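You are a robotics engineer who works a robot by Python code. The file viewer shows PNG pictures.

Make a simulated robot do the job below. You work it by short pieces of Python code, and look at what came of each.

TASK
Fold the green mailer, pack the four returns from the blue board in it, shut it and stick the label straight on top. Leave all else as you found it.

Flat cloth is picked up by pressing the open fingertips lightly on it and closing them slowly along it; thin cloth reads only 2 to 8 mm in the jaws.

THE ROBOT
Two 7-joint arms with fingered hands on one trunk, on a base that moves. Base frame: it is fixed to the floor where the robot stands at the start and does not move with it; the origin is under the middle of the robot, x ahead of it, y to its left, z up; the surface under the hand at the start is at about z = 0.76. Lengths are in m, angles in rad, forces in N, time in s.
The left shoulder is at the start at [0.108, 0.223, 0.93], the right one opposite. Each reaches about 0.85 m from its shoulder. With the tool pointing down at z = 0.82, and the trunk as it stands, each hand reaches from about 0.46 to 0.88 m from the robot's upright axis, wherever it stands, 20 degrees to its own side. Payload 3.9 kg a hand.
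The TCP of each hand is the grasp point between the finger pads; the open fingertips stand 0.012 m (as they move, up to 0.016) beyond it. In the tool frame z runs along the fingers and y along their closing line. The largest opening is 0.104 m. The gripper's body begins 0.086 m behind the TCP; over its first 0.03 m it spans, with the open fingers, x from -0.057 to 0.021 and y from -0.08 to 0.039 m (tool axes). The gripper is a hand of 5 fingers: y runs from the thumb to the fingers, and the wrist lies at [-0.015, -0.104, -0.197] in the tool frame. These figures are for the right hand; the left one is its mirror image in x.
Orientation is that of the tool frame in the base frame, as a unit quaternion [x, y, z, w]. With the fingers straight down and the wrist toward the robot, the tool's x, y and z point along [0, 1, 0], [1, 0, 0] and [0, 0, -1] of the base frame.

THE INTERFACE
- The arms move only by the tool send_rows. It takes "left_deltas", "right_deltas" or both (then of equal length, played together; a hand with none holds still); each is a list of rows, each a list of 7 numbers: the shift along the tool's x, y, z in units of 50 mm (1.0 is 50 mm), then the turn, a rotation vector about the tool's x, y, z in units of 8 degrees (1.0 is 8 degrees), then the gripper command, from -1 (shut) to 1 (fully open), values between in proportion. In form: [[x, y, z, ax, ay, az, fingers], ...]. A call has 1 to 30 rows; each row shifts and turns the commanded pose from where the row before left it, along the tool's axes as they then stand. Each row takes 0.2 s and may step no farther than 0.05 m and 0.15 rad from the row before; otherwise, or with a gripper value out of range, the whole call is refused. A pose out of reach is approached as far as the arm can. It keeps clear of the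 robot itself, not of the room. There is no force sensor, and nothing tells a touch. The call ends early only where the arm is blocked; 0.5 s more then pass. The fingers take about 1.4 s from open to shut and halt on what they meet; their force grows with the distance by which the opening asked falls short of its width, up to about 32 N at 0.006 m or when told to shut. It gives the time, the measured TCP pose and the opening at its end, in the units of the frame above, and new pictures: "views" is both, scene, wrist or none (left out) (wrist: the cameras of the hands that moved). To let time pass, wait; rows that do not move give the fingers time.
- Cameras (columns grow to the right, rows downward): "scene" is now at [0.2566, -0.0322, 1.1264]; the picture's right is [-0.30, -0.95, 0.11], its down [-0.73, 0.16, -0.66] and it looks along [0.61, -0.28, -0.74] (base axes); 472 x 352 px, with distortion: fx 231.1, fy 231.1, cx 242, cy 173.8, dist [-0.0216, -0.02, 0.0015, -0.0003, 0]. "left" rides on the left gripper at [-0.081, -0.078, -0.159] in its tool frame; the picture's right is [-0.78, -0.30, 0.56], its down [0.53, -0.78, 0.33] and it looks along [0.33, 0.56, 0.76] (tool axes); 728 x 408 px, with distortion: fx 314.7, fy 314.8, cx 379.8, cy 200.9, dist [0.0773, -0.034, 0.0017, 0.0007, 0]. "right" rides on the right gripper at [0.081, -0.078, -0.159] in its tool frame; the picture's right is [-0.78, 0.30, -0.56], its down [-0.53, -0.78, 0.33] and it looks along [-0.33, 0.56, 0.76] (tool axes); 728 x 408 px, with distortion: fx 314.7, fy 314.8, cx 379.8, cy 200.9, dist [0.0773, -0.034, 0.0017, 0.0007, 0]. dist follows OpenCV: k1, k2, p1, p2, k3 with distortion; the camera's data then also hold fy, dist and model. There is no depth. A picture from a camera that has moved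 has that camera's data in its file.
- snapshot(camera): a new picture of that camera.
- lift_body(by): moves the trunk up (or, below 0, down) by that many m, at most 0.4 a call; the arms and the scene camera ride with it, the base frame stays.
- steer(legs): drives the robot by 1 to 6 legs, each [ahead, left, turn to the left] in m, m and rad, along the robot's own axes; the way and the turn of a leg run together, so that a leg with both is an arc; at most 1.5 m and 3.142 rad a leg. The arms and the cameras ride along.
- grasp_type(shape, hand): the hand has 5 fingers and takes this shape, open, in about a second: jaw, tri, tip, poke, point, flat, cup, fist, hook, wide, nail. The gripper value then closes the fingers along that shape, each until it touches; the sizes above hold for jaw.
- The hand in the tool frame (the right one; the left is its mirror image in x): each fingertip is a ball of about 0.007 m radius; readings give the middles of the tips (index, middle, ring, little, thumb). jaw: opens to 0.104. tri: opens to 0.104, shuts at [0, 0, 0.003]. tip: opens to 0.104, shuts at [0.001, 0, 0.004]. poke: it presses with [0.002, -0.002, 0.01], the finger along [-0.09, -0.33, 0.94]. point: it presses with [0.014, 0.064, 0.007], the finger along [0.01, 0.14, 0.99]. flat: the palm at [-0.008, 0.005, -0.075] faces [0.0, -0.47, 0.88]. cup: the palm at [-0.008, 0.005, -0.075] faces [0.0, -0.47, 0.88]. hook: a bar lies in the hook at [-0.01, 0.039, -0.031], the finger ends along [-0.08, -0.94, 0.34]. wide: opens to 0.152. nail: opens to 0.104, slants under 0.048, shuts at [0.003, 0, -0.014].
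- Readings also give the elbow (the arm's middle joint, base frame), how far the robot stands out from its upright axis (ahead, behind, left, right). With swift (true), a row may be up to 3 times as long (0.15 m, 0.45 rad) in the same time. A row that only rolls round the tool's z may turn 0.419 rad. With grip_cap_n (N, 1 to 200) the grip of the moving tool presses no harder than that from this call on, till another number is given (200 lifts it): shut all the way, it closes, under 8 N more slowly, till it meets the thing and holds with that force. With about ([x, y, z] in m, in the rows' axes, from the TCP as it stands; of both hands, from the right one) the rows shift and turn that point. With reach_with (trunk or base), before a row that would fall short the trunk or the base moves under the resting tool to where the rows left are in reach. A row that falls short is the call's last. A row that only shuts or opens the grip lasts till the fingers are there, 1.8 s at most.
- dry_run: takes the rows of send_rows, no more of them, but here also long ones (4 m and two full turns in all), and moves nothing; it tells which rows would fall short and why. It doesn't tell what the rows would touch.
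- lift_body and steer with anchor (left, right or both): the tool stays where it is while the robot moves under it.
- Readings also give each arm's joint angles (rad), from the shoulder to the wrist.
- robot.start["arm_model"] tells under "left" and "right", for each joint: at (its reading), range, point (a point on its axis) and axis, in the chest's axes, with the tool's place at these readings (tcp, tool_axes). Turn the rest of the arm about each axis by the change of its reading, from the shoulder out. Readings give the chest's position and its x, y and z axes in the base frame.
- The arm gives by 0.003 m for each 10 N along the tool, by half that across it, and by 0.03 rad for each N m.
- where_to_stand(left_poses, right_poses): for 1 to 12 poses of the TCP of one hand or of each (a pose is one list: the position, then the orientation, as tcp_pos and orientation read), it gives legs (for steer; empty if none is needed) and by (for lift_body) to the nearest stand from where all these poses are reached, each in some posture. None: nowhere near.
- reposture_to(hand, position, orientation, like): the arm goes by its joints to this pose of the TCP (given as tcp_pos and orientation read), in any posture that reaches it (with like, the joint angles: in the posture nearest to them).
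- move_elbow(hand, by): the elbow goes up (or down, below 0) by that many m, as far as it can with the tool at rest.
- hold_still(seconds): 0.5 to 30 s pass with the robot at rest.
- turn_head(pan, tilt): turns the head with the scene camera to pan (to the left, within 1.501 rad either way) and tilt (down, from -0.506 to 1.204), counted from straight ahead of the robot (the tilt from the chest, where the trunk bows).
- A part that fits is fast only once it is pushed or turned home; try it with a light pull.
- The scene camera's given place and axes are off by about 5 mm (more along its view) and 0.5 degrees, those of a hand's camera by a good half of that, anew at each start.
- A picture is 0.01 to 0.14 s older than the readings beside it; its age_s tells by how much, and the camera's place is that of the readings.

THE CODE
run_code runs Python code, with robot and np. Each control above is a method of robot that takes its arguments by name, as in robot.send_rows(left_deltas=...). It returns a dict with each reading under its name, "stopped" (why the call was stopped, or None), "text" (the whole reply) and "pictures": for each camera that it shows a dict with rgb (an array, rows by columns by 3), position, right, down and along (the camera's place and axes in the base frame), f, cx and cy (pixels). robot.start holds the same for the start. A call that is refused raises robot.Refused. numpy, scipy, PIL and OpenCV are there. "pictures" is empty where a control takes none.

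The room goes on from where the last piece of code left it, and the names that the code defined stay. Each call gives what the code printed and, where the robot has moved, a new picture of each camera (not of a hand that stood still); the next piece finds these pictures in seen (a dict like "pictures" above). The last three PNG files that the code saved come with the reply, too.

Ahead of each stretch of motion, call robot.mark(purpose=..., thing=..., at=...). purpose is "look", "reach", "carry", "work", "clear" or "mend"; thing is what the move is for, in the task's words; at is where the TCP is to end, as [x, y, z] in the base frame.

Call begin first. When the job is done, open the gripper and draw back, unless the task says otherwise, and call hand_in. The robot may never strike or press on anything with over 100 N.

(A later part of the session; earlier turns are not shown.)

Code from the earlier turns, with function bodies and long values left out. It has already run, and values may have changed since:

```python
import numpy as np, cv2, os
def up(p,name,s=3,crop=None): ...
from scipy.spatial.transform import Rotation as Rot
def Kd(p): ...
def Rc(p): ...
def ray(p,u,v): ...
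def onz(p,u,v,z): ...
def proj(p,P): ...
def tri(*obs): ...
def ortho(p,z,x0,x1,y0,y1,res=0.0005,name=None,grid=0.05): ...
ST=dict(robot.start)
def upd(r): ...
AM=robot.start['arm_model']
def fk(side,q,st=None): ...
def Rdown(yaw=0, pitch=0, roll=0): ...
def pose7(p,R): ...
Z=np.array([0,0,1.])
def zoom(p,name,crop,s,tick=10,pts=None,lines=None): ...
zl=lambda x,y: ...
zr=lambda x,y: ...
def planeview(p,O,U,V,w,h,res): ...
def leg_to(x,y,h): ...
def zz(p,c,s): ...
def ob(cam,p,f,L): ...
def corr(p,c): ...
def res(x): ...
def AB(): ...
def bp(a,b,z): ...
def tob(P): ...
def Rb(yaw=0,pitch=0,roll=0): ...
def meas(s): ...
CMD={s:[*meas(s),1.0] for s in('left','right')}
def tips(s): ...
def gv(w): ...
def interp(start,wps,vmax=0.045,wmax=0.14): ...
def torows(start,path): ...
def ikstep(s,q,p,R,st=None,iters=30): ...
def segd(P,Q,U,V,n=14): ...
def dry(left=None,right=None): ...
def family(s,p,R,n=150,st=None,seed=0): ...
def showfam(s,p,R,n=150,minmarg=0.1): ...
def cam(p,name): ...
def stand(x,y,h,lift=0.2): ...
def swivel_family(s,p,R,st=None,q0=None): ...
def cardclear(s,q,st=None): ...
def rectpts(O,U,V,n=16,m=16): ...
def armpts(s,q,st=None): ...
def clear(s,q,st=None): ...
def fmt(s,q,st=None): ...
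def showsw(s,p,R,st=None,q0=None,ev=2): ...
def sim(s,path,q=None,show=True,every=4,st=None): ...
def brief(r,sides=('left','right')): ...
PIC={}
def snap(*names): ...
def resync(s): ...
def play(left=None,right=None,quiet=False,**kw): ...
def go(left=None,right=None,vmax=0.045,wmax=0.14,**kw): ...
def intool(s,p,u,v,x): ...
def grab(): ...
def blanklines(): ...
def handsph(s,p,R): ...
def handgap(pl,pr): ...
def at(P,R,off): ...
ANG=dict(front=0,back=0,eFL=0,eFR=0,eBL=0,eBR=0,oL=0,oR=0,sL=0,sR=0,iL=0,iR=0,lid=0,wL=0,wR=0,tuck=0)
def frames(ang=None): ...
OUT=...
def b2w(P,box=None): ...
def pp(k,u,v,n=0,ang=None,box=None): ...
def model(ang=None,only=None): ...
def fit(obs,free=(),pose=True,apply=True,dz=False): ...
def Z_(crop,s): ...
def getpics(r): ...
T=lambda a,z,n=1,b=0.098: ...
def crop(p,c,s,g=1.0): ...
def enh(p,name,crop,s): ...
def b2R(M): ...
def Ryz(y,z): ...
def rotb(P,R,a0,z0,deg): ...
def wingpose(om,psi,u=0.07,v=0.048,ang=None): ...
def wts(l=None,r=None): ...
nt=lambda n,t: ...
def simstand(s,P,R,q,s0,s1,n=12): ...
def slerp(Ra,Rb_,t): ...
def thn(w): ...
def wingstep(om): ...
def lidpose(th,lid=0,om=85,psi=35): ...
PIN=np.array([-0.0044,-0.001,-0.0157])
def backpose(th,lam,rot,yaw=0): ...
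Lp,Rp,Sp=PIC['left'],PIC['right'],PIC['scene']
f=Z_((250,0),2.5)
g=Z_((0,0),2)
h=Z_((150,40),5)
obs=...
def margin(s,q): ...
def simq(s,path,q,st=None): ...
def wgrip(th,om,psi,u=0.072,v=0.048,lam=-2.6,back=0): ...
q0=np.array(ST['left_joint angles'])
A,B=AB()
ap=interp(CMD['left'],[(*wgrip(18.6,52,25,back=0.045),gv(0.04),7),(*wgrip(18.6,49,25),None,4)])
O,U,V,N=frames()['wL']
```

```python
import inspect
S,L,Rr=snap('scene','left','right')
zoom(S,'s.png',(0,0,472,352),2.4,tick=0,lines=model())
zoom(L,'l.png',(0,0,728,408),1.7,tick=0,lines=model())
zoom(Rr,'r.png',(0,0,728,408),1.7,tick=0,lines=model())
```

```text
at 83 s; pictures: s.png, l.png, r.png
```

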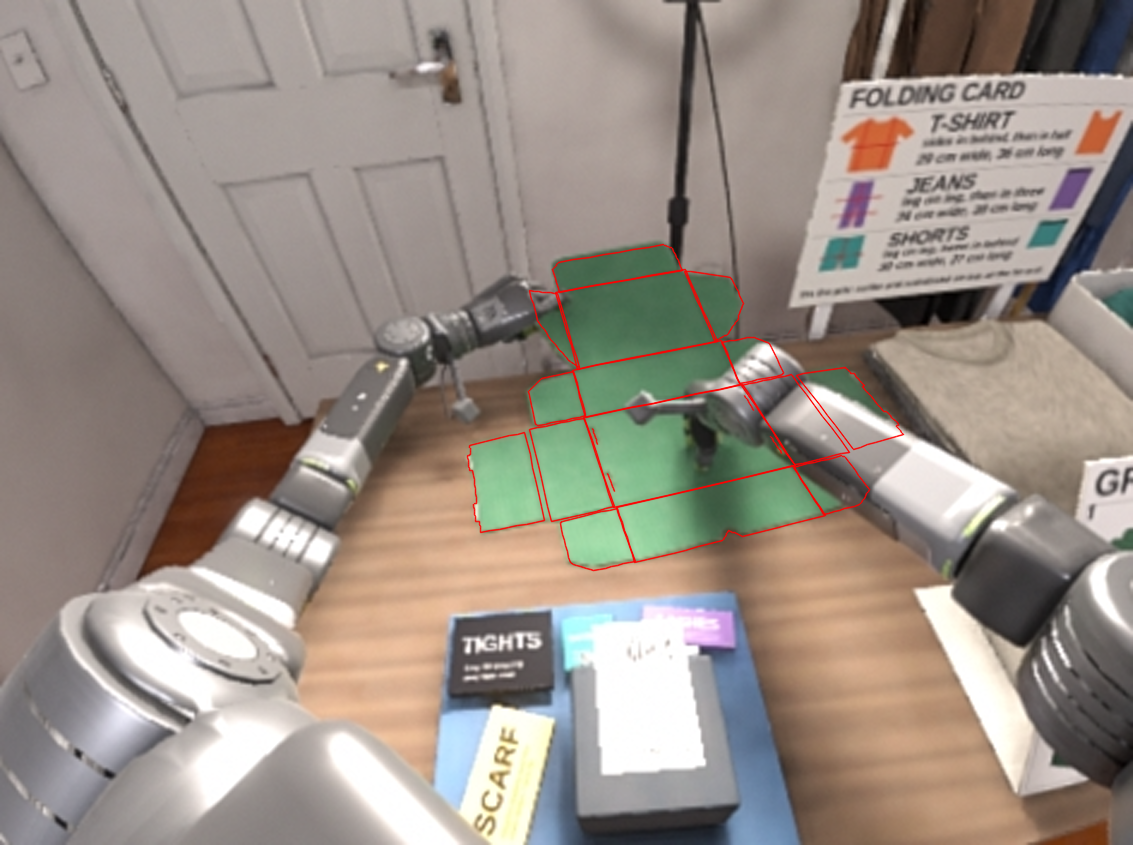

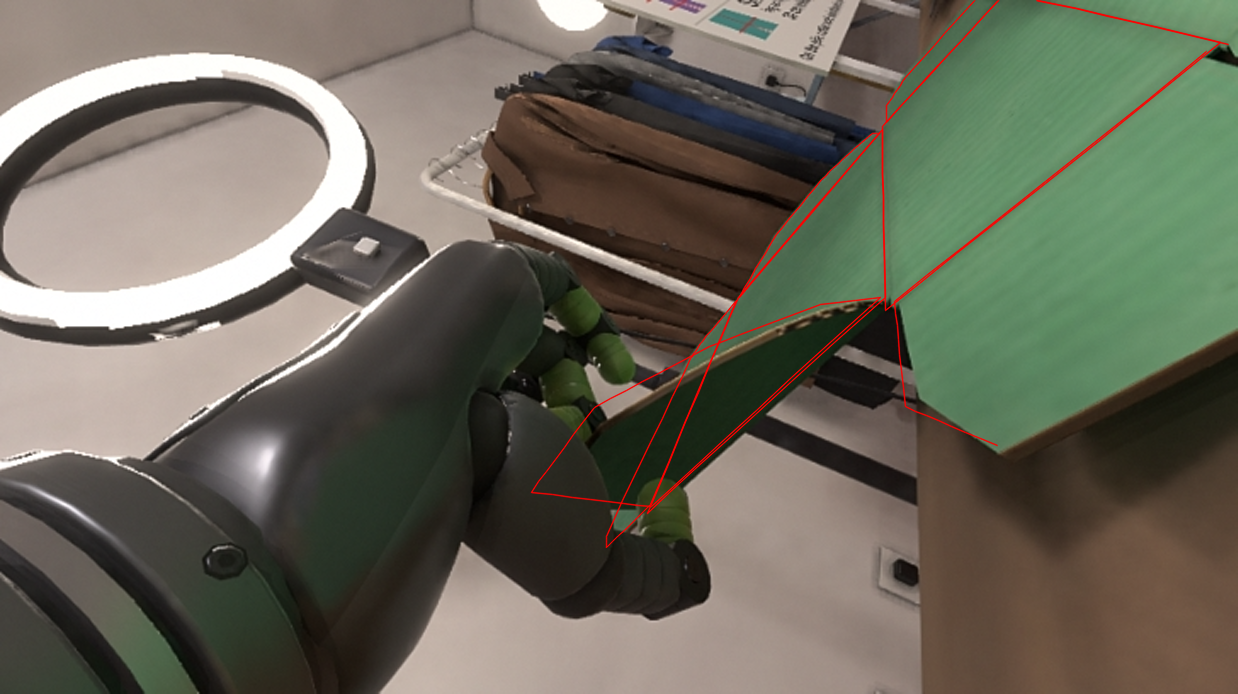

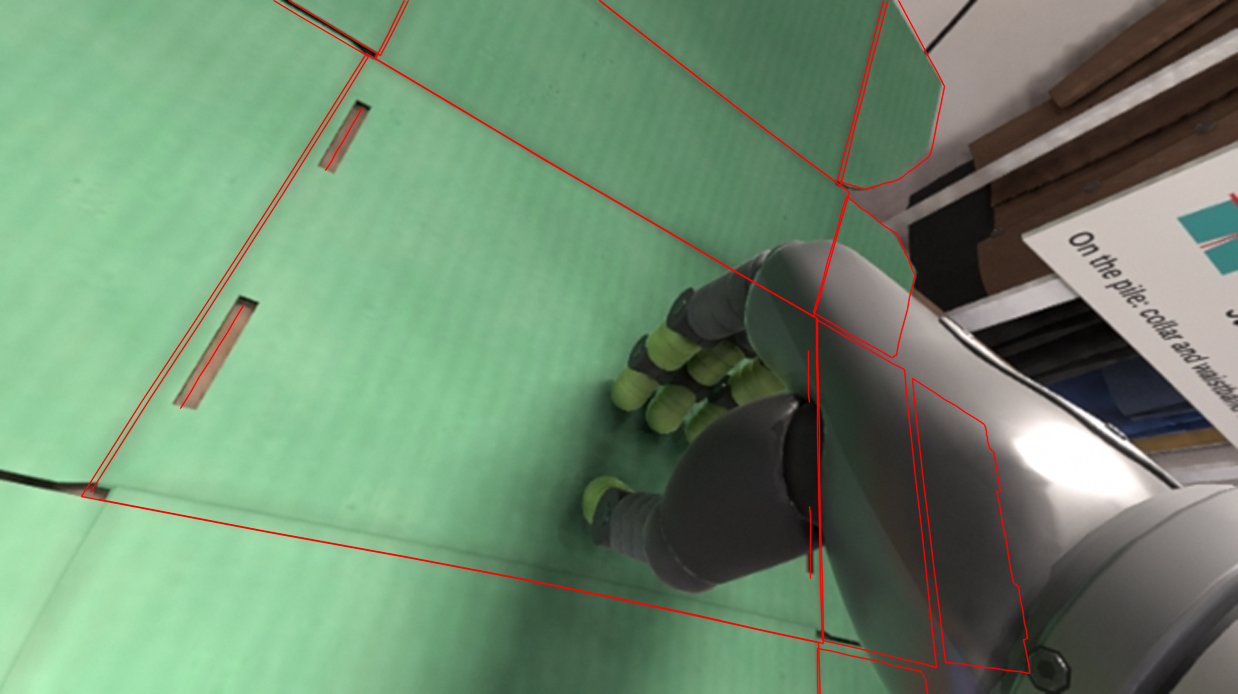

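```python
q0=np.array(ST['left_joint angles'])
for om,psi1 in((55,0),(55,-20),(55,25),(30,0),(10,0),(10,25),(0,-20),(70,0)):
    q=q0.copy(); print('om',om,'psi',psi1)
    for th in np.arange(18.6,132,5):
        t=min(1,(th-18.6)/60); P,R=wgrip(th,49+(om-49)*t,25+(psi1-25)*t)
        q,e=ikstep('left',q,P,R)
        if int(round((th-18.6)/5))%4==2 and th>60: print('  th %.0f'%th,fmt('left',q),'err %.3f marg %.2f'%(e,margin('left',q)),'gap',handgap([(P,R)],[CMD['right']]))
```

```text
om 55 psi 0
  th 69 [ 0.02  0.89  0.22  1.8  -1.31  0.48  1.04] elbow [0.745 0.253 0.899] card/printer/sign/table [0.525 0.292 0.441 0.139] err 0.000 marg 0.71 gap [0.104]
  th 89 [-0.16  0.84  0.24  2.02 -1.5   0.32  0.89] elbow [0.717 0.283 0.89 ] card/printer/sign/table [0.483 0.252 0.456 0.13 ] err 0.000 marg 0.49 gap [0.047]
  th 109 [-0.23  0.52  0.28  2.09 -1.36  0.4   0.18] elbow [0.63  0.28  0.832] card/printer/sign/table [0.46  0.188 0.478 0.072] err 0.000 marg 0.43 gap [0.013]
  th 129 [-0.24  0.18  0.35  2.   -1.19  0.68 -0.59] elbow [0.533 0.248 0.796] card/printer/sign/table [0.452 0.145 0.496 0.036] err 0.000 marg 0.51 gap [0.033]
om 55 psi -20
  th 69 [ 0.13  1.1   0.08  1.74 -1.3   0.61  1.37] elbow [0.786 0.251 0.956] card/printer/sign/table [0.531 0.303 0.434 0.196] err 0.000 marg 0.77 gap [0.116]
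  th 89 [-0.15  1.23  0.15  2.03 -1.72  0.35  1.65] elbow [0.787 0.288 0.995] card/printer/sign/table [0.482 0.281 0.446 0.208] err 0.000 marg 0.48 gap [0.055]
  th 109 [-0.27  0.93  0.17  2.22 -2.35  0.35  1.66] elbow [0.727 0.305 0.917] card/printer/sign/table [0.448 0.203 0.471 0.157] err 0.000 marg 0.30 gap [0.01]
  th 129 [-0.36  0.7   0.06  2.21 -2.7   0.15  1.39] elbow [0.66  0.318 0.871] card/printer/sign/table [0.435 0.133 0.494 0.111] err 0.000 marg 0.16 gap [0.023]
om 55 psi 25
  th 69 [ 0.08  0.48  0.38  1.76 -1.19  0.59  0.4 ] elbow [0.66  0.2   0.817] card/printer/sign/table [0.521 0.233 0.443 0.057] err 0.000 marg 0.75 gap [0.094]
  th 89 [ 0.02  0.26  0.47  1.84 -1.14  0.76 -0.09] elbow [0.594 0.186 0.79 ] card/printer/sign/table [0.49  0.194 0.457 0.03 ] err 0.000 marg 0.66 gap [0.047]
  th 109 [-0.01  0.1   0.52  1.81 -1.07  1.01 -0.6 ] elbow [0.545 0.174 0.78 ] card/printer/sign/table [0.476 0.175 0.473 0.02 ] err 0.000 marg 0.50 gap [0.02]
  th 129 [-0.01  0.04  0.54  1.67 -1.04  1.27 -1.07] elbow [0.526 0.165 0.778] card/printer/sign/table [0.474 0.174 0.484 0.004] err 0.000 marg 0.44 gap [0.046]
om 30 psi 0
  th 69 [ 0.25  0.73  0.32  1.41 -0.97  1.11  0.59] elbow [0.738 0.192 0.87 ] card/printer/sign/table [0.548 0.266 0.46  0.11 ] err 0.000 marg 0.90 gap [0.136]
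  th 89 [ 0.12  0.71  0.38  1.62 -1.04  1.12  0.4 ] elbow [0.719 0.218 0.86 ] card/printer/sign/table [0.54  0.27  0.469 0.1  ] err 0.000 marg 0.88 gap [0.083]
  th 109 [-0.04  0.6   0.44  1.83 -1.16  1.09  0.11] elbow [0.676 0.242 0.838] card/printer/sign/table [0.508 0.252 0.485 0.078] err 0.000 marg 0.69 gap [0.041]
  th 129 [-0.15  0.46  0.45  1.93 -1.27  1.08 -0.27] elbow [0.626 0.256 0.819] card/printer/sign/table [0.492 0.198 0.502 0.059] err 0.000 marg 0.58 gap [0.045]
om 10 psi 0
  th 69 [ 0.54  0.73  0.23  0.95 -0.87  1.57  0.41] elbow [0.767 0.132 0.894] card/printer/sign/table [0.548 0.25  0.465 0.133] err 0.000 marg 0.44 gap [0.155]
  th 89 [ 0.45  0.76  0.23  1.17 -0.94  1.62  0.24] elbow [0.764 0.156 0.891] card/printer/sign/table [0.548 0.261 0.466 0.131] err 0.000 marg 0.38 gap [0.109]
  th 109 [ 0.22  0.74  0.33  1.52 -1.06  1.51  0.06] elbow [0.737 0.2   0.87 ] card/printer/sign/table [0.539 0.269 0.476 0.11 ] err 0.000 marg 0.50 gap [0.066]
  th 129 [ 0.03  0.67  0.4   1.77 -1.24  1.41 -0.18] elbow [0.701 0.234 0.851] card/printer/sign/table [0.51  0.243 0.492 0.091] err 0.000 marg 0.60 gap [0.056]
om 10 psi 25
  th 69 [ 0.51  0.57  0.4   0.92 -0.79  1.59  0.13] elbow [0.735 0.112 0.862] card/printer/sign/table [0.545 0.217 0.464 0.073] err 0.000 marg 0.42 gap [0.152]
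  th 89 [ 0.49  0.58  0.37  0.98 -0.84  1.78 -0.1 ] elbow [0.736 0.116 0.862] card/printer/sign/table [0.546 0.221 0.466 0.09 ] err 0.000 marg 0.23 gap [0.111]
  th 109 [ 0.35  0.56  0.39  1.24 -0.95  1.78 -0.33] elbow [0.716 0.145 0.844] card/printer/sign/table [0.548 0.229 0.474 0.084] err 0.000 marg 0.23 gap [0.074]
  th 129 [ 0.22  0.53  0.41  1.44 -1.1   1.76 -0.61] elbow [0.693 0.171 0.83 ] card/printer/sign/table [0.532 0.235 0.484 0.07 ] err 0.000 marg 0.25 gap [0.068]
om 0 psi -20
  th 69 [ 0.96  0.78 -0.06  0.48 -1.02  1.91  0.43] elbow [0.807 0.075 0.966] card/printer/sign/table [0.543 0.261 0.457 0.166] err 0.000 marg 0.10 gap [0.167]
  th 89 [ 0.8   0.94 -0.27  0.95 -0.91  1.78  0.34] elbow [0.813 0.133 0.966] card/printer/sign/table [0.548 0.286 0.448 0.2  ] err 0.000 marg 0.23 gap [0.119]
  th 109 [ 0.42  1.1  -0.11  1.48 -0.95  1.44  0.24] elbow [0.805 0.214 0.968] card/printer/sign/table [0.532 0.302 0.457 0.203] err 0.000 marg 0.57 gap [0.07]
  th 129 [ 0.01  1.2   0.09  1.86 -1.14  1.1   0.14] elbow [0.791 0.27  0.984] card/printer/sign/table [0.492 0.255 0.476 0.183] err 0.000 marg 0.65 gap [0.05]
om 70 psi 0
  th 69 [ 0.04  0.95  0.1   1.96 -2.26  0.39  2.  ] elbow [0.757 0.254 0.914] card/printer/sign/table [0.495 0.274 0.424 0.154] err 0.000 marg 0.55 gap [0.089]
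  th 89 [-0.07  0.67  0.14  2.16 -2.72  0.43  1.93] elbow [0.687 0.254 0.85 ] card/printer/sign/table [0.447 0.197 0.44  0.09 ] err 0.000 marg 0.14 gap [0.025]
  th 109 [-0.22  0.46  0.09  2.15 -2.85  0.1   1.52] elbow [0.611 0.269 0.819] card/printer/sign/table [0.426 0.132 0.464 0.059] err 0.000 marg 0.01 gap [-0.003]
  th 129 [-0.28  0.43 -0.05  1.97 -2.85 -0.36  1.11] elbow [0.594 0.282 0.82 ] card/printer/sign/table [0.423 0.111 0.482 0.033] err 0.000 marg 0.01 gap [0.028]
at 83 s; pictures: none, as the robot has not moved
```

```python
def panel_pts(ang,keys,step=0.01):
    from matplotlib.path import Path
    F=frames(ang); out=[]
    for k in keys:
        o=np.array(OUT[k]); O,U,V,N=F[k]
        us=np.arange(o[:,0].min(),o[:,0].max()+1e-9,step); vs=np.arange(o[:,1].min(),o[:,1].max()+1e-9,step)
        G=np.array([(u,v) for u in us for v in vs]); cnt=o.astype(np.float32).reshape(-1,1,2)*1000
        G=np.array([g for g in G if cv2.pointPolygonTest(cnt,(float(g[0]*1000),float(g[1]*1000)),False)>=0]).reshape(-1,2)
        E=np.vstack([np.linspace(o[i-1],o[i],8) for i in range(len(o))]); G=np.vstack([G,E])
        out.append(b2w(O+G[:,:1]*U+G[:,1:]*V))
    return np.vstack(out)
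def panel_pts(ang,keys,step=0.01):
    F=frames(ang); out=[]
    for k in keys:
        o=np.array(OUT[k]); O,U,V,N=F[k]
        us=np.arange(o[:,0].min(),o[:,0].max()+1e-9,step); vs=np.arange(o[:,1].min(),o[:,1].max()+1e-9,step)
        G=np.array([(u,v) for u in us for v in vs]); cnt=(o*1000).astype(np.float32).reshape(-1,1,2)
        G=np.array([g for g in G if cv2.pointPolygonTest(cnt,(float(g[0]*1000),float(g[1]*1000)),False)>=0]).reshape(-1,2)
        E=np.vstack([np.linspace(o[i-1],o[i],8) for i in range(len(o))]); G=np.vstack([G,E])
        out.append(b2w(O+G[:,:1]*U+G[:,1:]*V))
    return np.vstack(out)
def boxgap(s,P,R,ang,keys,q=None,st=None):
    c,r=handsph(s,P,R); X=panel_pts(ang,keys); d=(np.linalg.norm(c[:,None]-X[None],axis=2).min(1)-r)
    g=d.min()
    if q is not None: g=min(g,np.linalg.norm(armpts(s,q,st)[:22,None]-X[None],axis=2).min()-0.05)
    return round(float(g),3)
print({k:np.round(v,4).tolist() for k,v in OUT.items()})
qr=np.array(ST['right_joint angles']); LK=['back','lid','tuck','wR','eBR']
Pl,Rl=wgrip(129,20,-10); Pl2,Rl2=wgrip(112,10,-10)
for a,b,yaw,pit,roll in((-0.04,-0.01,-8,0,0),(-0.04,-0.01,-8,12,0),(-0.04,-0.01,-8,20,0),(-0.075,-0.01,-8,0,0),(-0.075,-0.05,-8,0,0),(-0.07,-0.05,-20,0,0),(-0.06,-0.06,-20,10,0),(-0.06,-0.08,-8,10,0),(-0.06,-0.03,-25,10,0),(-0.075,-0.1,-8,0,0)):
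    P=bp(a,b,0.0115); R=Rb(yaw,pit,roll); path=interp(CMD['right'],[(P,R,None,4)])
    q,txt=simq('right',path,qr)
    print((a,b,yaw,pit,roll),txt,'lidgap',boxgap('right',P,R,{'back':130,'lid':0},LK,q),'hands',handgap([(Pl,Rl),(Pl2,Rl2)],[(P,R)]))
```

```text
{'floor': [[-0.119, -0.0784], [0.119, -0.0784], [0.119, 0.0784], [-0.119, 0.0784]], 'front': [[-0.116, 0.0], [-0.116, 0.0768], [-0.0117, 0.0768], [0.0, 0.066], [0.0117, 0.0768], [0.116, 0.0768], [0.116, 0.0]], 'back': [[-0.116, 0.0], [-0.116, 0.0786], [0.116, 0.0786], [0.116, 0.0]], 'lid': [[-0.1083, 0.0], [-0.1083, 0.1485], [0.1083, 0.1485], [0.1083, 0.0]], 'tuck': [[-0.103, 0.0], [-0.103, 0.05], [-0.09, 0.062], [0.09, 0.062], [0.103, 0.05], [0.103, 0.0]], 'eFL': [[0.002, 0.0], [0.002, 0.068], [0.005, 0.071], [0.0584, 0.071], [0.0745, 0.048], [0.0755, 0.0]], 'eBL': [[0.002, 0.0], [0.002, 0.068], [0.005, 0.071], [0.0584, 0.071], [0.0745, 0.048], [0.0755, 0.0]], 'wL': [[0.002, 0.0], [0.008, 0.021], [0.03, 0.047], [0.061, 0.07], [0.1163, 0.07], [0.146, 0.0]], 'iL': [[-0.0745, 0.0], [-0.0703, 0.0766], [-0.0545, 0.0766], [-0.0535, 0.081], [-0.027, 0.081], [-0.026, 0.0766], [0.026, 0.0766], [0.027, 0.081], [0.0535, 0.081], [0.0545, 0.0766], [0.0703, 0.0766], [0.0745, 0.0]], 'oL': [[-0.0774, 0.0], [-0.0774, 0.0776], [0.0774, 0.0776], [0.0774, 0.0]], 'eFR': [[0.002, 0.0], [0.002, 0.068], [0.005, 0.071], [0.0584, 0.071], [0.0745, 0.048], [0.0755, 0.0]], 'eBR': [[0.002, 0.0], [0.002, 0.068], [0.005, 0.071], [0.0584, 0.071], [0.0745, 0.048], [0.0755, 0.0]], 'wR': [[0.002, 0.0], [0.008, 0.021], [0.03, 0.047], [0.061, 0.07], [0.1163, 0.07], [0.146, 0.0]], 'iR': [[-0.0745, 0.0], [-0.0703, 0.0766], [-0.0545, 0.0766], [-0.0535, 0.081], [-0.027, 0.081], [-0.026, 0.0766], [0.026, 0.0766], [0.027, 0.081], [0.0535, 0.081], [0.0545,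 0.0766], [0.0703, 0.0766], [0.0745, 0.0]], 'oR': [[-0.0774, 0.0], [-0.0774, 0.0776], [0.0774, 0.0776], [0.0774, 0.0]]}
(-0.04, -0.01, -8, 0, 0) marg 0.15 err 0.000 jump 0.03 clear [0.1  0.19 0.3  0.12] q [ 1.41 -0.22 -1.64  0.91 -2.12  0.84 -2.54] lidgap -0.014 hands [0.053 0.069]
(-0.04, -0.01, -8, 12, 0) marg 0.19 err 0.000 jump 0.09 clear [0.08 0.16 0.3  0.11] q [ 1.37 -0.1  -1.69  1.13 -2.47  0.71 -2.21] lidgap 0.002 hands [0.056 0.089]
(-0.04, -0.01, -8, 20, 0) marg 0.10 err 0.000 jump 0.18 clear [0.08 0.13 0.3  0.1 ] q [ 1.31 -0.04 -1.68  1.23 -2.77  0.67 -2.01] lidgap 0.011 hands [0.062 0.103]
(-0.075, -0.01, -8, 0, 0) marg 0.19 err 0.000 jump 0.08 clear [0.08 0.18 0.3  0.12] q [ 1.42 -0.09 -1.67  1.15 -2.2   0.88 -2.39] lidgap 0.018 hands [0.07  0.096]
(-0.075, -0.05, -8, 0, 0) marg 0.20 err 0.000 jump 0.06 clear [0.06 0.19 0.3  0.12] q [ 1.42 -0.05 -1.65  1.1  -2.13  0.84 -2.52] lidgap 0.018 hands [0.099 0.122]
(-0.07, -0.05, -20, 0, 0) marg 0.19 err 0.000 jump 0.06 clear [0.08 0.19 0.3  0.12] q [ 1.43 -0.1  -1.67  1.08 -2.26  0.94 -2.23] lidgap 0.013 hands [0.079 0.097]
(-0.06, -0.06, -20, 10, 0) marg 0.21 err 0.000 jump 0.11 clear [0.07 0.17 0.3  0.11] q [ 1.39 -0.04 -1.69  1.18 -2.52  0.84 -2.04] lidgap 0.018 hands [0.079 0.106]
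(-0.06, -0.08, -8, 10, 0) marg 0.22 err 0.000 jump 0.08 clear [0.05 0.19 0.29 0.11] q [ 1.39  0.02 -1.66  1.12 -2.3   0.65 -2.43] lidgap 0.015 hands [0.12  0.148]
(-0.06, -0.03, -25, 10, 0) marg 0.19 err 0.000 jump 0.16 clear [0.09 0.15 0.3  0.11] q [ 1.39 -0.1  -1.72  1.2  -2.58  0.97 -1.87] lidgap 0.019 hands [0.046 0.074]
(-0.075, -0.1, -8, 0, 0) marg 0.21 err 0.000 jump 0.07 clear [0.04 0.2  0.28 0.12] q [ 1.42 -0.02 -1.61  0.99 -2.02  0.8  -2.7 ] lidgap 0.018 hands [0.14  0.161]
at 83 s; pictures: none, as the robot has not moved
```

```python
X130=panel_pts({'back':130,'lid':0},LK)
def gapX(s,P,R,X):
    c,r=handsph(s,P,R); return float((np.linalg.norm(c[:,None]-X[None],axis=2).min(1)-r).min())
th_tool=np.array([-0.0005,-0.0212,0.003]); TH=CMD['right'][0]+CMD['right'][1]@th_tool; print(tob(TH))
Pl,Rl=wgrip(130,5,-15); Pl2,Rl2=wgrip(115,3,-15)
res=[]
for yaw in(-8,-18,-28,-40,-55):
  for pit in(10,15,20,25):
    for roll in(-10,0,10):
        R=Rb(yaw,pit,roll); P=at(TH,R,th_tool); q=qr.copy(); mm=9; mc=9
        for p,RR,_ in interp(CMD['right'],[(P,R,None,4)]):
            q,e=ikstep('right',q,p,RR); mm=min(mm,margin('right',q)); mc=min(mc,clear('right',q)[0])
        lg=gapX('right',P,R,X130); hg=handgap([(Pl,Rl),(Pl2,Rl2)],[(P,R)]).min()
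        res.append((min(mc-0.085,lg,hg-0.02,mm-0.08,0.003-e*3+0.02),yaw,pit,roll,mm,mc,lg,hg,e,np.round(q,2)))
for r_ in sorted(res,key=lambda x:-x[0])[:10]: print(np.round(r_[:-1],3),r_[-1])
for uv in((205,422),(150,505),(92,600),(300,412)):
    p=onz(S,(uv[0]/2.4,uv[1]/2.4),0.0) if True else None; p=np.ravel(p); print(uv,p,'n %.3f t %.3f'%(0.942*p[0]-0.335*p[1],0.335*p[0]+0.942*p[1]))
```

```text
[-0.0537 -0.0048  0.0085]
[  0.006 -28.     15.     10.      0.136   0.091   0.008   0.056   0.   ] [ 1.32 -0.1  -1.66  1.19 -2.73  0.85 -1.74]
[  0.005 -28.     10.     10.      0.184   0.092   0.005   0.059   0.   ] [ 1.35 -0.13 -1.65  1.12 -2.56  0.85 -1.85]
[  0.004 -28.     20.      0.      0.137   0.103   0.006   0.024   0.   ] [ 1.5  -0.21 -1.96  1.19 -2.73  0.96 -1.47]
[  0.002 -28.     15.      0.      0.156   0.104   0.002   0.024   0.   ] [ 1.38 -0.2  -1.74  1.13 -2.71  0.99 -1.75]
[ -0.    -18.     15.      0.      0.183   0.097  -0.      0.043   0.   ] [ 1.37 -0.14 -1.71  1.16 -2.67  0.84 -1.92]
[ -0.002 -28.     10.      0.      0.162   0.105  -0.002   0.027   0.   ] [ 1.4  -0.22 -1.72  1.06 -2.56  0.98 -1.86]
[-0.002 -8.    20.     0.     0.117  0.083  0.002  0.069  0.   ] [ 1.33 -0.06 -1.68  1.21 -2.75  0.67 -2.02]
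[-0.003 -8.    15.     0.     0.191  0.086 -0.003  0.064  0.   ] [ 1.36 -0.1  -1.69  1.15 -2.56  0.69 -2.15]
[ -0.004 -18.     10.     10.      0.188   0.081   0.      0.073   0.   ] [ 1.35 -0.1  -1.63  1.1  -2.42  0.72 -2.1 ]
[ -0.005 -40.     15.     10.      0.075   0.1     0.007   0.038   0.   ] [ 1.33 -0.16 -1.68  1.17 -2.79  1.04 -1.54]
Traceback (most recent call last):
  File "code72", line 17, in <module>
    p=onz(S,(uv[0]/2.4,uv[1]/2.4),0.0) if True else None; p=np.ravel(p); print(uv,p,'n %.3f t %.3f'%(0.942*p[0]-0.335*p[1],0.335*p[0]+0.942*p[1]))
      ~~~^^^^^^^^^^^^^^^^^^^^^^^^^^^^^
TypeError: onz() missing 1 required positional argument: 'z'
at 83 s; pictures: none, as the robot has not moved
```

```python
def NT(p): return np.round([0.942*p[0]-0.335*p[1],0.335*p[0]+0.942*p[1]],3)
for uv in((205,422),(150,505),(92,600),(300,412)):
    p=onz(S,uv[0]/2.4,uv[1]/2.4,0.0); print(uv,p,NT(p))
for uv in((322,402),(300,580),(295,620),(480,382)):
    p=onz(S,uv[0]/2.4,uv[1]/2.4,0.761); print(uv,p,NT(p))
```

```text
(205, 422) [2.2012 0.6378 0.    ] [1.86  1.338]
(150, 505) [1.8936 0.8081 0.    ] [1.513 1.396]
(92, 600) [1.6148 0.9547 0.    ] [1.201 1.44 ]
(300, 412) [2.0745 0.3235 0.    ] [1.846 1.   ]
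(322, 402) [1.1122 0.1013 0.761 ] [1.014 0.468]
(300, 580) [0.8205 0.1713 0.761 ] [0.716 0.436]
(295, 620) [0.7735 0.183  0.761 ] [0.667 0.432]
(480, 382) [ 1.031  -0.1229  0.761 ] [1.012 0.23 ]
at 83 s; pictures: none, as the robot has not moved
```

```python
def lidpath(ths):
    out=[]
    for th in ths:
        om=np.interp(th,[18.6,50,85,112,135],[49,38,16,-2,-2]); ps=np.interp(th,[18.6,80,110,135],[25,-5,-15,-15])
        out.append((*wgrip(th,om,ps,lam=np.interp(th,[18.6,90],[-2.6,-1])),-1.0))
    return out
pl=lidpath(np.linspace(18.6,129,20)[1:])
print(np.round([np.linalg.norm(Rot.from_matrix(a[1].T@b[1]).as_rotvec()) for a,b in zip([CMD['left']]+pl,pl)],3))
ql=sim('left',pl,every=2)
pr=[]
for t in np.linspace(0,1,9)[1:]:
    s_=max(0,(t-0.25)/0.75); R=Rb(-8-20*s_,18*min(1,1.6*t),5*s_); pr.append((at(TH,R,th_tool),R,CMD['right'][2]))
qr2=sim('right',pr,every=2)
print(handgap(pl,pr)); print(gapX('right',*pr[-1][:2],X130))
dry(left=pl,right=pr)
```

```text
[0.083 0.084 0.086 0.087 0.089 0.099 0.107 0.11  0.112 0.115 0.117 0.12  0.121 0.123 0.125 0.124 0.102 0.101 0.101]
1 [ 0.39  0.73  0.19  1.18 -1.01  0.83  0.97] elbow [0.752 0.162 0.878] card/printer/sign/table [0.548 0.258 0.446 0.118] err 0.0000
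3 [ 0.36  0.73  0.24  1.23 -0.97  0.94  0.85] elbow [0.749 0.168 0.875] card/printer/sign/table [0.548 0.259 0.451 0.115] err 0.0000
5 [ 0.34  0.73  0.27  1.26 -0.94  1.07  0.72] elbow [0.748 0.173 0.875] card/printer/sign/table [0.548 0.261 0.456 0.115] err 0.0000
7 [ 0.36  0.75  0.27  1.25 -0.92  1.25  0.59] elbow [0.753 0.173 0.881] card/printer/sign/table [0.548 0.263 0.461 0.121] err 0.0000
9 [ 0.37  0.79  0.24  1.26 -0.93  1.39  0.48] elbow [0.761 0.175 0.89 ] card/printer/sign/table [0.548 0.269 0.464 0.13 ] err 0.0000
11 [ 0.38  0.83  0.21  1.31 -0.97  1.5   0.37] elbow [0.768 0.18  0.899] card/printer/sign/table [0.548 0.275 0.464 0.139] err 0.0000
13 [ 0.38  0.87  0.16  1.39 -1.04  1.57  0.27] elbow [0.775 0.187 0.91 ] card/printer/sign/table [0.548 0.281 0.464 0.15 ] err 0.0000
15 [ 0.37  0.92  0.12  1.51 -1.14  1.59  0.2 ] elbow [0.781 0.196 0.92 ] card/printer/sign/table [0.529 0.288 0.462 0.16 ] err 0.0000
17 [ 0.19  0.93  0.2   1.73 -1.25  1.47  0.14] elbow [0.767 0.226 0.913] card/printer/sign/table [0.506 0.277 0.471 0.153] err 0.0000
18 [ 0.11  0.92  0.24  1.82 -1.33  1.41  0.11] elbow [0.759 0.24  0.909] card/printer/sign/table [0.497 0.257 0.477 0.149] err 0.0000
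left rows 19 min clear [0.497 0.257 0.443 0.115] max err 0.0000
1 [ 1.4  -0.17 -1.67  1.02 -2.3   0.75 -2.36] elbow [ 0.327 -0.306  1.018] card/printer/sign/table [0.093 0.174 0.306 0.115] err 0.0000
3 [ 1.35 -0.11 -1.67  1.15 -2.62  0.78 -2.03] elbow [ 0.311 -0.313  1.003] card/printer/sign/table [0.091 0.149 0.319 0.11 ] err 0.0000
5 [ 1.3  -0.11 -1.64  1.2  -2.8   0.86 -1.85] elbow [ 0.306 -0.31   0.988] card/printer/sign/table [0.094 0.132 0.328 0.107] err 0.0000
7 [ 1.28 -0.12 -1.62  1.2  -2.86  0.95 -1.76] elbow [ 0.31  -0.304  0.982] card/printer/sign/table [0.098 0.125 0.331 0.106] err 0.0000
right rows 8 min clear [0.091 0.125 0.3   0.106] max err 0.0000
[0.213 0.21  0.208 0.206 0.203 0.198 0.183 0.168 0.155 0.142 0.129 0.116 0.104 0.093 0.082 0.073 0.061 0.051 0.045]
0.007623952264090995
every row is in reach
left fingertips at the last pose, as now bent (base frame): [[0.782, -0.166, 0.866], [0.803, -0.14, 0.899], [0.795, -0.135, 0.916], [0.789, -0.13, 0.926], [0.824, -0.175, 0.9]]
right fingertips at the last pose, as now bent (base frame): [[0.76, -0.336, 0.781], [0.749, -0.349, 0.78], [0.738, -0.361, 0.783], [0.726, -0.373, 0.793], [0.727, -0.315, 0.769]]
at 83 s; pictures: scene
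```

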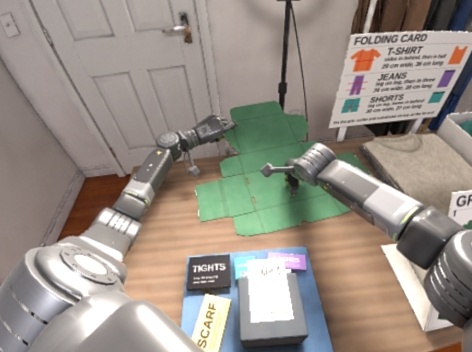

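```python
pr=[]
for t in np.linspace(0,1,11)[1:]:
    s_=max(0,(t-0.2)/0.8); R=Rb(-8-18*s_,14*min(1,1.5*t),7*s_); pr.append((at(TH,R,th_tool),R,CMD['right'][2]))
print(simq('right',pr,qr)[1], gapX('right',*pr[-1][:2],X130))
robot.mark(purpose='work',thing='green mailer: back wall',at=[float(v) for v in pl[-1][0]])
r=play(left=[(CMD['left'][0],CMD['left'][1],-1.0)],grip_cap_n=15)
if ST['left_grip_width']<0.008:
    r=play(left=pl[:12],right=pr,views='both')
    ANG.update(back=88.3,lid=-1,wL=14)
    zoom(PIC['left'],'l.png',(0,0,728,408),1.7,tick=0,lines=model()); zoom(PIC['right'],'r.png',(0,0,728,408),1.7,tick=0,lines=model()); zoom(PIC['scene'],'s.png',(120,20,420,260),3.5,tick=0,lines=model())
```

```text
marg 0.16 err 0.000 jump 0.11 clear [0.09 0.14 0.3  0.11] q [ 1.31 -0.12 -1.62  1.16 -2.7   0.88 -1.84] 0.004923465008008679
t 84.8 stopped None
left tcp(box) [0.2245 0.1298 0.0753] off mm(a,b,z) [-0.4  0.9 -0.4] rot [-0.004  0.002  0.003] w 0.0
    q [0.417, 0.749, 0.12, 1.134, -1.058, 0.724, 1.121] clear [0.549 0.259 0.443 0.119]
t 87.7 stopped None
left tcp(box) [0.0777 0.1378 0.1548] off mm(a,b,z) [ 1.1  1.4 -0.3] rot [-0.012  0.     0.008] w 0.0
    q [0.365, 0.822, 0.227, 1.311, -0.969, 1.499, 0.36] clear [0.549 0.275 0.468 0.138]
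right tcp(box) [-0.036  -0.0145  0.0187] off mm(a,b,z) [-0.2 -1.1  2.1] rot [-0.006  0.008  0.007] w 0.0266
    q [1.318, -0.12, -1.625, 1.166, -2.69, 0.887, -1.855] clear [0.095 0.145 0.322 0.112]
at 88 s; pictures: scene, right, left, l.png, r.png, s.png
```

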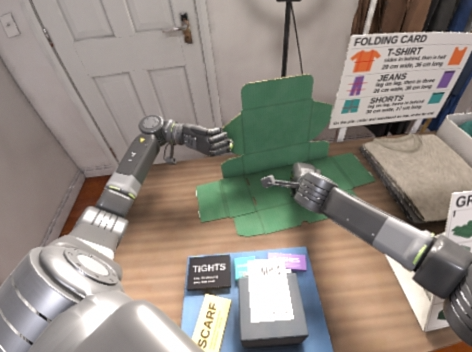

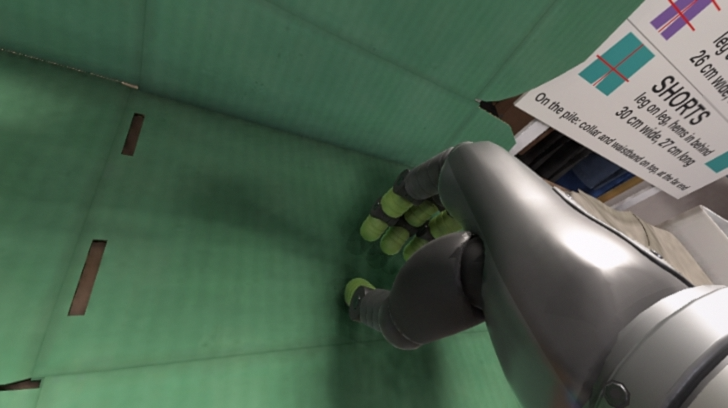

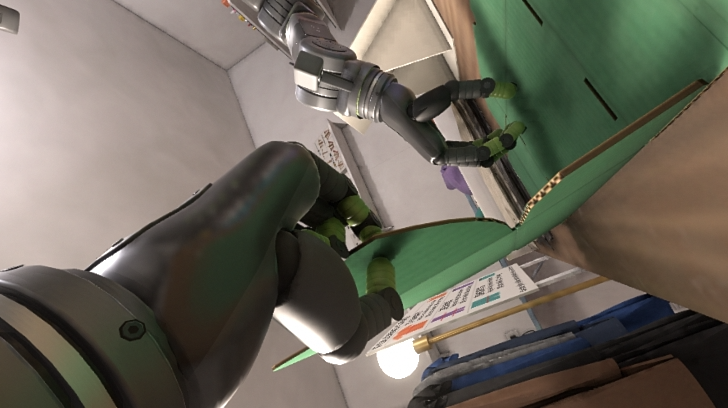

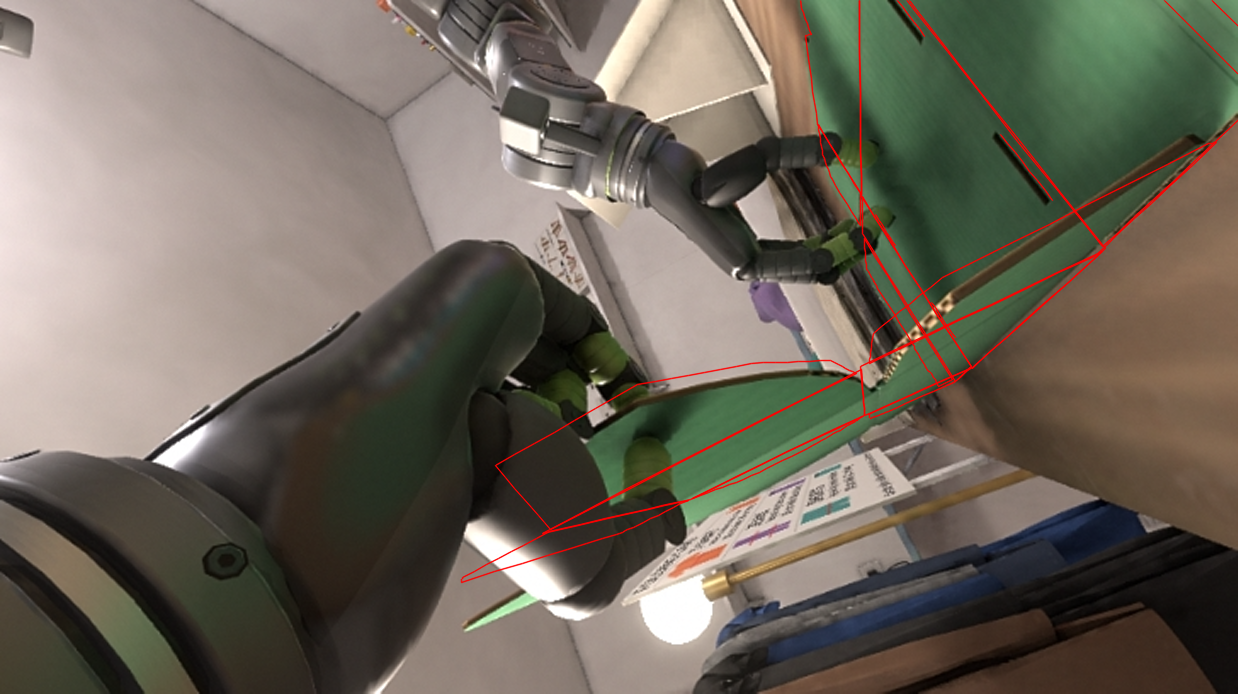

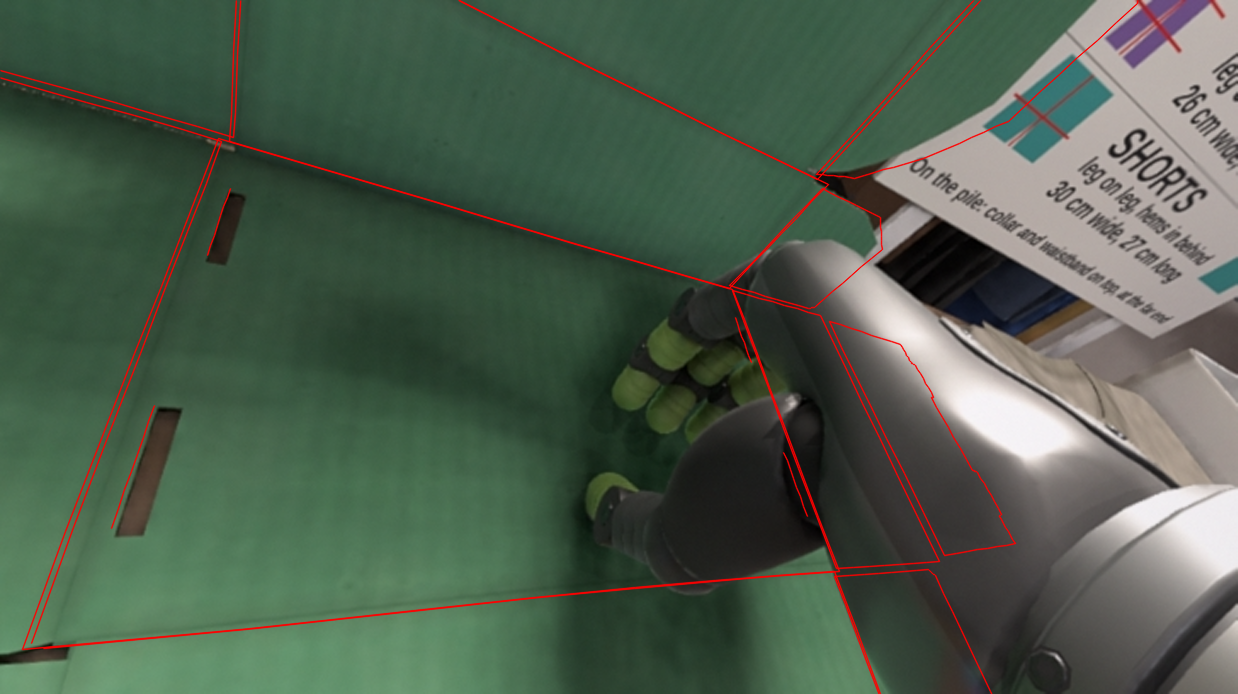

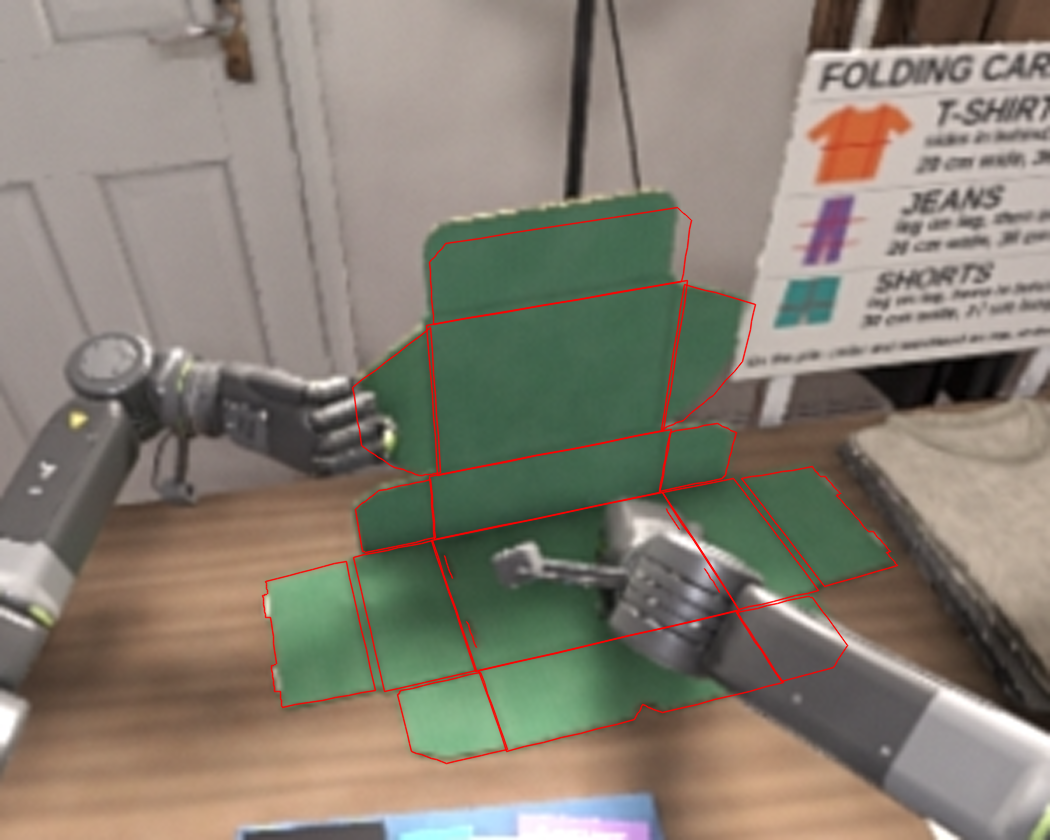

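```python
zoom(PIC['left'],'l.png',(250,200,560,408),4,tick=0,lines=model()); zoom(PIC['scene'],'s.png',(220,65,345,165),9,tick=0,lines=model())
print(PIC['scene']['position'],PIC['scene']['along'], tob(PIC['left']['position']))
```

```text
[ 0.3945 -0.0036  1.3227] [ 0.635  -0.2803 -0.7198] [0.111  0.3218 0.0935]
at 88 s; pictures: l.png, s.png
```

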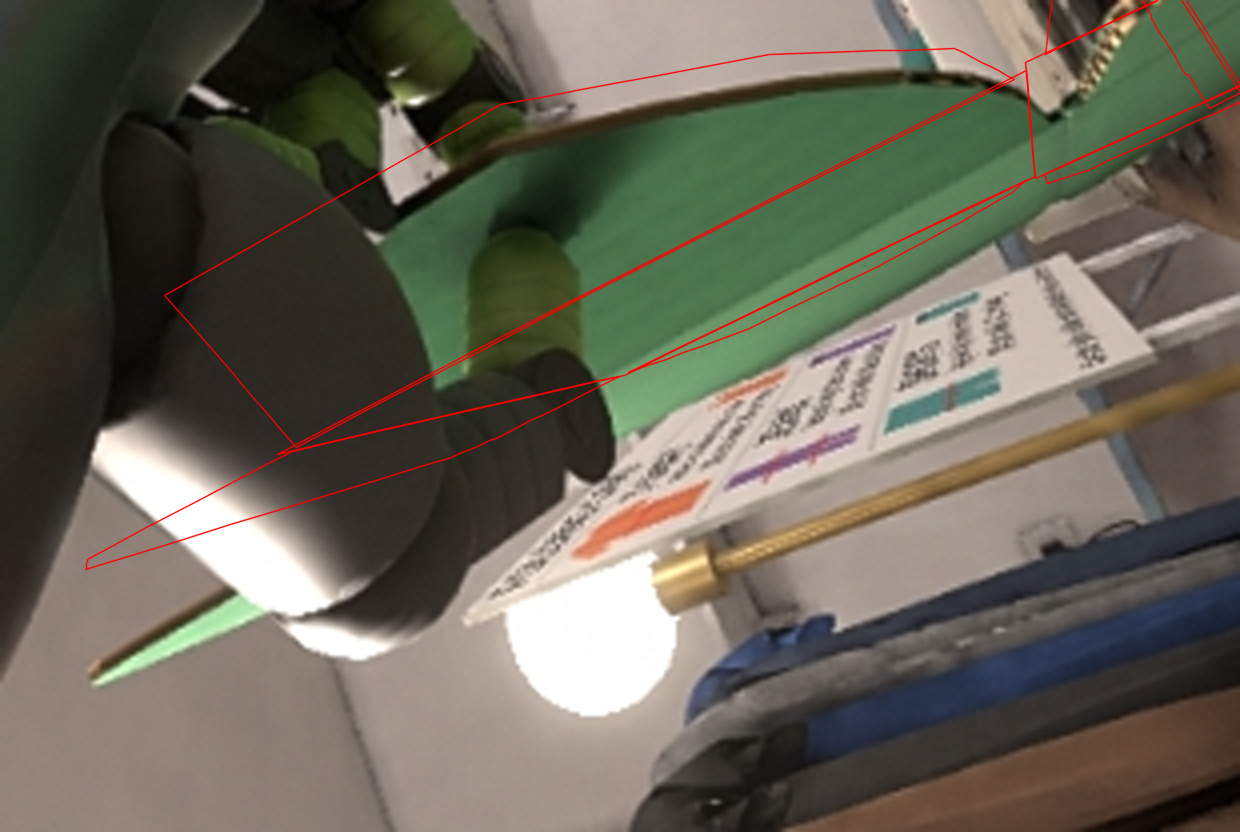

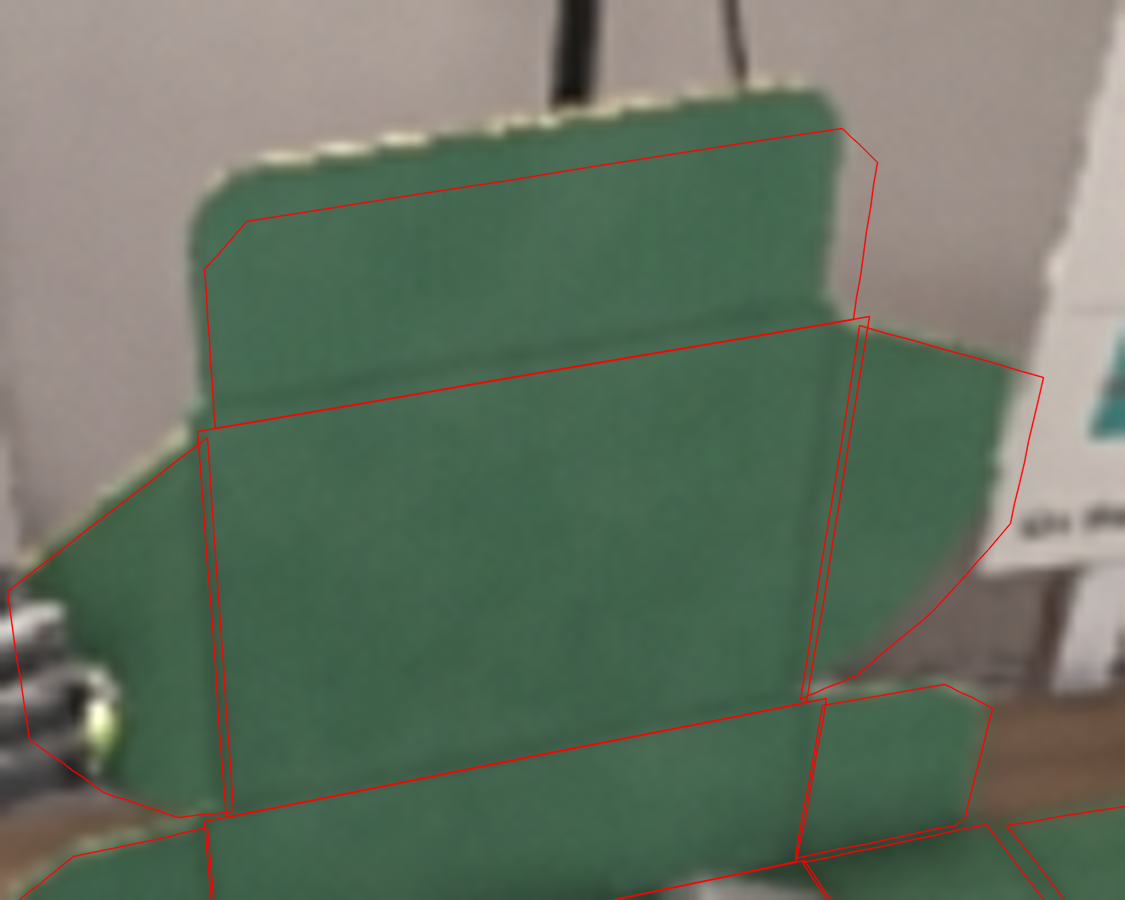

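```python
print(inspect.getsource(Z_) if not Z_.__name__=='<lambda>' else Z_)
zs=Z_((220,65),9); zl=Z_((250,200),4); zl2=Z_((0,0),1.7); Sp,Lp,Rp=PIC['scene'],PIC['left'],PIC['right']
for TL in(0.062,0.066,0.070,0.074):
    obs=[(Sp,'lid',-0.103,0.1485,*zs(828,300)),(Sp,'lid',0.103,0.1485,*zs(205,402)),
     (Sp,'tuck',(-0.1,TL),(0.1,TL),*zs(300,160),'l'),(Sp,'tuck',(-0.1,TL),(0.1,TL),*zs(750,93),'l'),
     (Lp,'lid',0.1083,0,-0,0)][:4]+[(Lp,'lid',0.1083,0.0,*zl(1058,114)),(Lp,'tuck',0.09,TL,*zl(90,668)),
     (Lp,'wL',(0.03,0.047),(0.061,0.07),*zl(600,122),'l'),
     (Lp,'eBL',(0.002,0.071),(0.058,0.071),*zl2(1000,262),'l'),
     (Rp,'floor',0.1115,0.0555,*zl2(237,195)),(Rp,'floor',0.1115,-0.0555,*zl2(130,535)),(Rp,'lid',-0.1083,0,*zl2(812,175))]
    fit(obs,free=('back','lid','tuck','wL','eBL'),apply=False)
```

```text
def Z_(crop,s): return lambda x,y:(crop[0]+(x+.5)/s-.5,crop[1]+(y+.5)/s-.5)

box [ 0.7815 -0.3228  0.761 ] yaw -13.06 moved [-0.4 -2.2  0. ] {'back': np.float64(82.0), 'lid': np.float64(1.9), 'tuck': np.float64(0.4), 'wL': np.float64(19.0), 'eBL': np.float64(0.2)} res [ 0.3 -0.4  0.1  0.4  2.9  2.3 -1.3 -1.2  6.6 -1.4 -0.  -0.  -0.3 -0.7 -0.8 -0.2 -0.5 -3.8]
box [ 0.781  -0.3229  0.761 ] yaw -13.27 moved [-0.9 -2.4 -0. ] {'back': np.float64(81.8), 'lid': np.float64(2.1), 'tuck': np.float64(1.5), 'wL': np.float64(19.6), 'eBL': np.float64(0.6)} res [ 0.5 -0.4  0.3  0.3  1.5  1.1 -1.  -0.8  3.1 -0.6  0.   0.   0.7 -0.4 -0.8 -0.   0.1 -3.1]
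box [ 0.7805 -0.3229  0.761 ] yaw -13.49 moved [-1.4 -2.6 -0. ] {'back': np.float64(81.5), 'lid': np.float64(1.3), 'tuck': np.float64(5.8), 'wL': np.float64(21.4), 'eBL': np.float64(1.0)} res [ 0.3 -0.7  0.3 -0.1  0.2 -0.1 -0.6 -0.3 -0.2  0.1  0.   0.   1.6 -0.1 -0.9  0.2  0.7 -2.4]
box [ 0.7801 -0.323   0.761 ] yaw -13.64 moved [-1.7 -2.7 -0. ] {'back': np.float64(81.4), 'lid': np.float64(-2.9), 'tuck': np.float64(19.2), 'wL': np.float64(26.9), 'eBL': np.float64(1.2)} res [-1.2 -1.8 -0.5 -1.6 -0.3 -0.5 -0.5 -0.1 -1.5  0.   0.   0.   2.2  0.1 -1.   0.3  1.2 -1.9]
at 88 s; pictures: none, as the robot has not moved
```

```python
OUT['tuck']=[(-0.103,0),(-0.103,0.055),(-0.099,0.066),(-0.088,0.070),(0.088,0.070),(0.099,0.066),(0.103,0.055),(0.103,0)]
TL=0.069
obs=[(Sp,'lid',-0.103,0.1485,*zs(828,300)),(Sp,'lid',0.103,0.1485,*zs(205,402)),
     (Sp,'tuck',(-0.1,TL),(0.1,TL),*zs(300,160),'l'),(Sp,'tuck',(-0.1,TL),(0.1,TL),*zs(750,93),'l'),(Lp,'lid',0.1083,0.0,*zl(1058,114)),(Lp,'tuck',0.09,TL,*zl(90,668)),
     (Lp,'wL',(0.03,0.047),(0.061,0.07),*zl(600,122),'l'),(Lp,'eBL',(0.002,0.071),(0.058,0.071),*zl2(1000,262),'l'),
     (Rp,'floor',0.1115,0.0555,*zl2(237,195)),(Rp,'floor',0.1115,-0.0555,*zl2(130,535)),(Rp,'lid',-0.1083,0,*zl2(812,175))]
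fit(obs,free=('back','lid','wL'))
def inpanel(k,P,ang=None):
    O,U,V,N=frames(ang)[k]; d=np.array([tob(p) for p in np.atleast_2d(P)])-O; return np.round(np.c_[d@U,d@V,d@N],4)
print(np.array(ST['left_fingertips'])[[0,4]]); print(inpanel('wL',tips('left')[[0,4]]))
print(np.round(b2R(np.array(frames()['wL'][1:]).T).T@meas('left')[1],3))
zoom(PIC['left'],'l.png',(0,0,728,408),1.7,tick=0,lines=model())
```

```text
box [ 0.7808 -0.3229  0.761 ] yaw -13.26 moved [-1.1 -2.5 -0. ] {'back': np.float64(81.9), 'lid': np.float64(2.5), 'wL': np.float64(18.6)} res [ 0.8 -0.2  0.5  0.6  0.4  0.1 -1.3 -1.3  0.1  0.2  0.   1.   0.9 -0.1 -0.5  0.6  0.4 -2.8]
[[-0.0038  0.0015 -0.014 ]
 [-0.0009 -0.0126 -0.0141]]
[[ 0.0714  0.0522  0.0052]
 [ 0.075   0.0509 -0.0087]]
[[ 0.993 -0.047 -0.112]
 [-0.108  0.083 -0.991]
 [ 0.056  0.995  0.077]]
at 88 s; pictures: l.png
```

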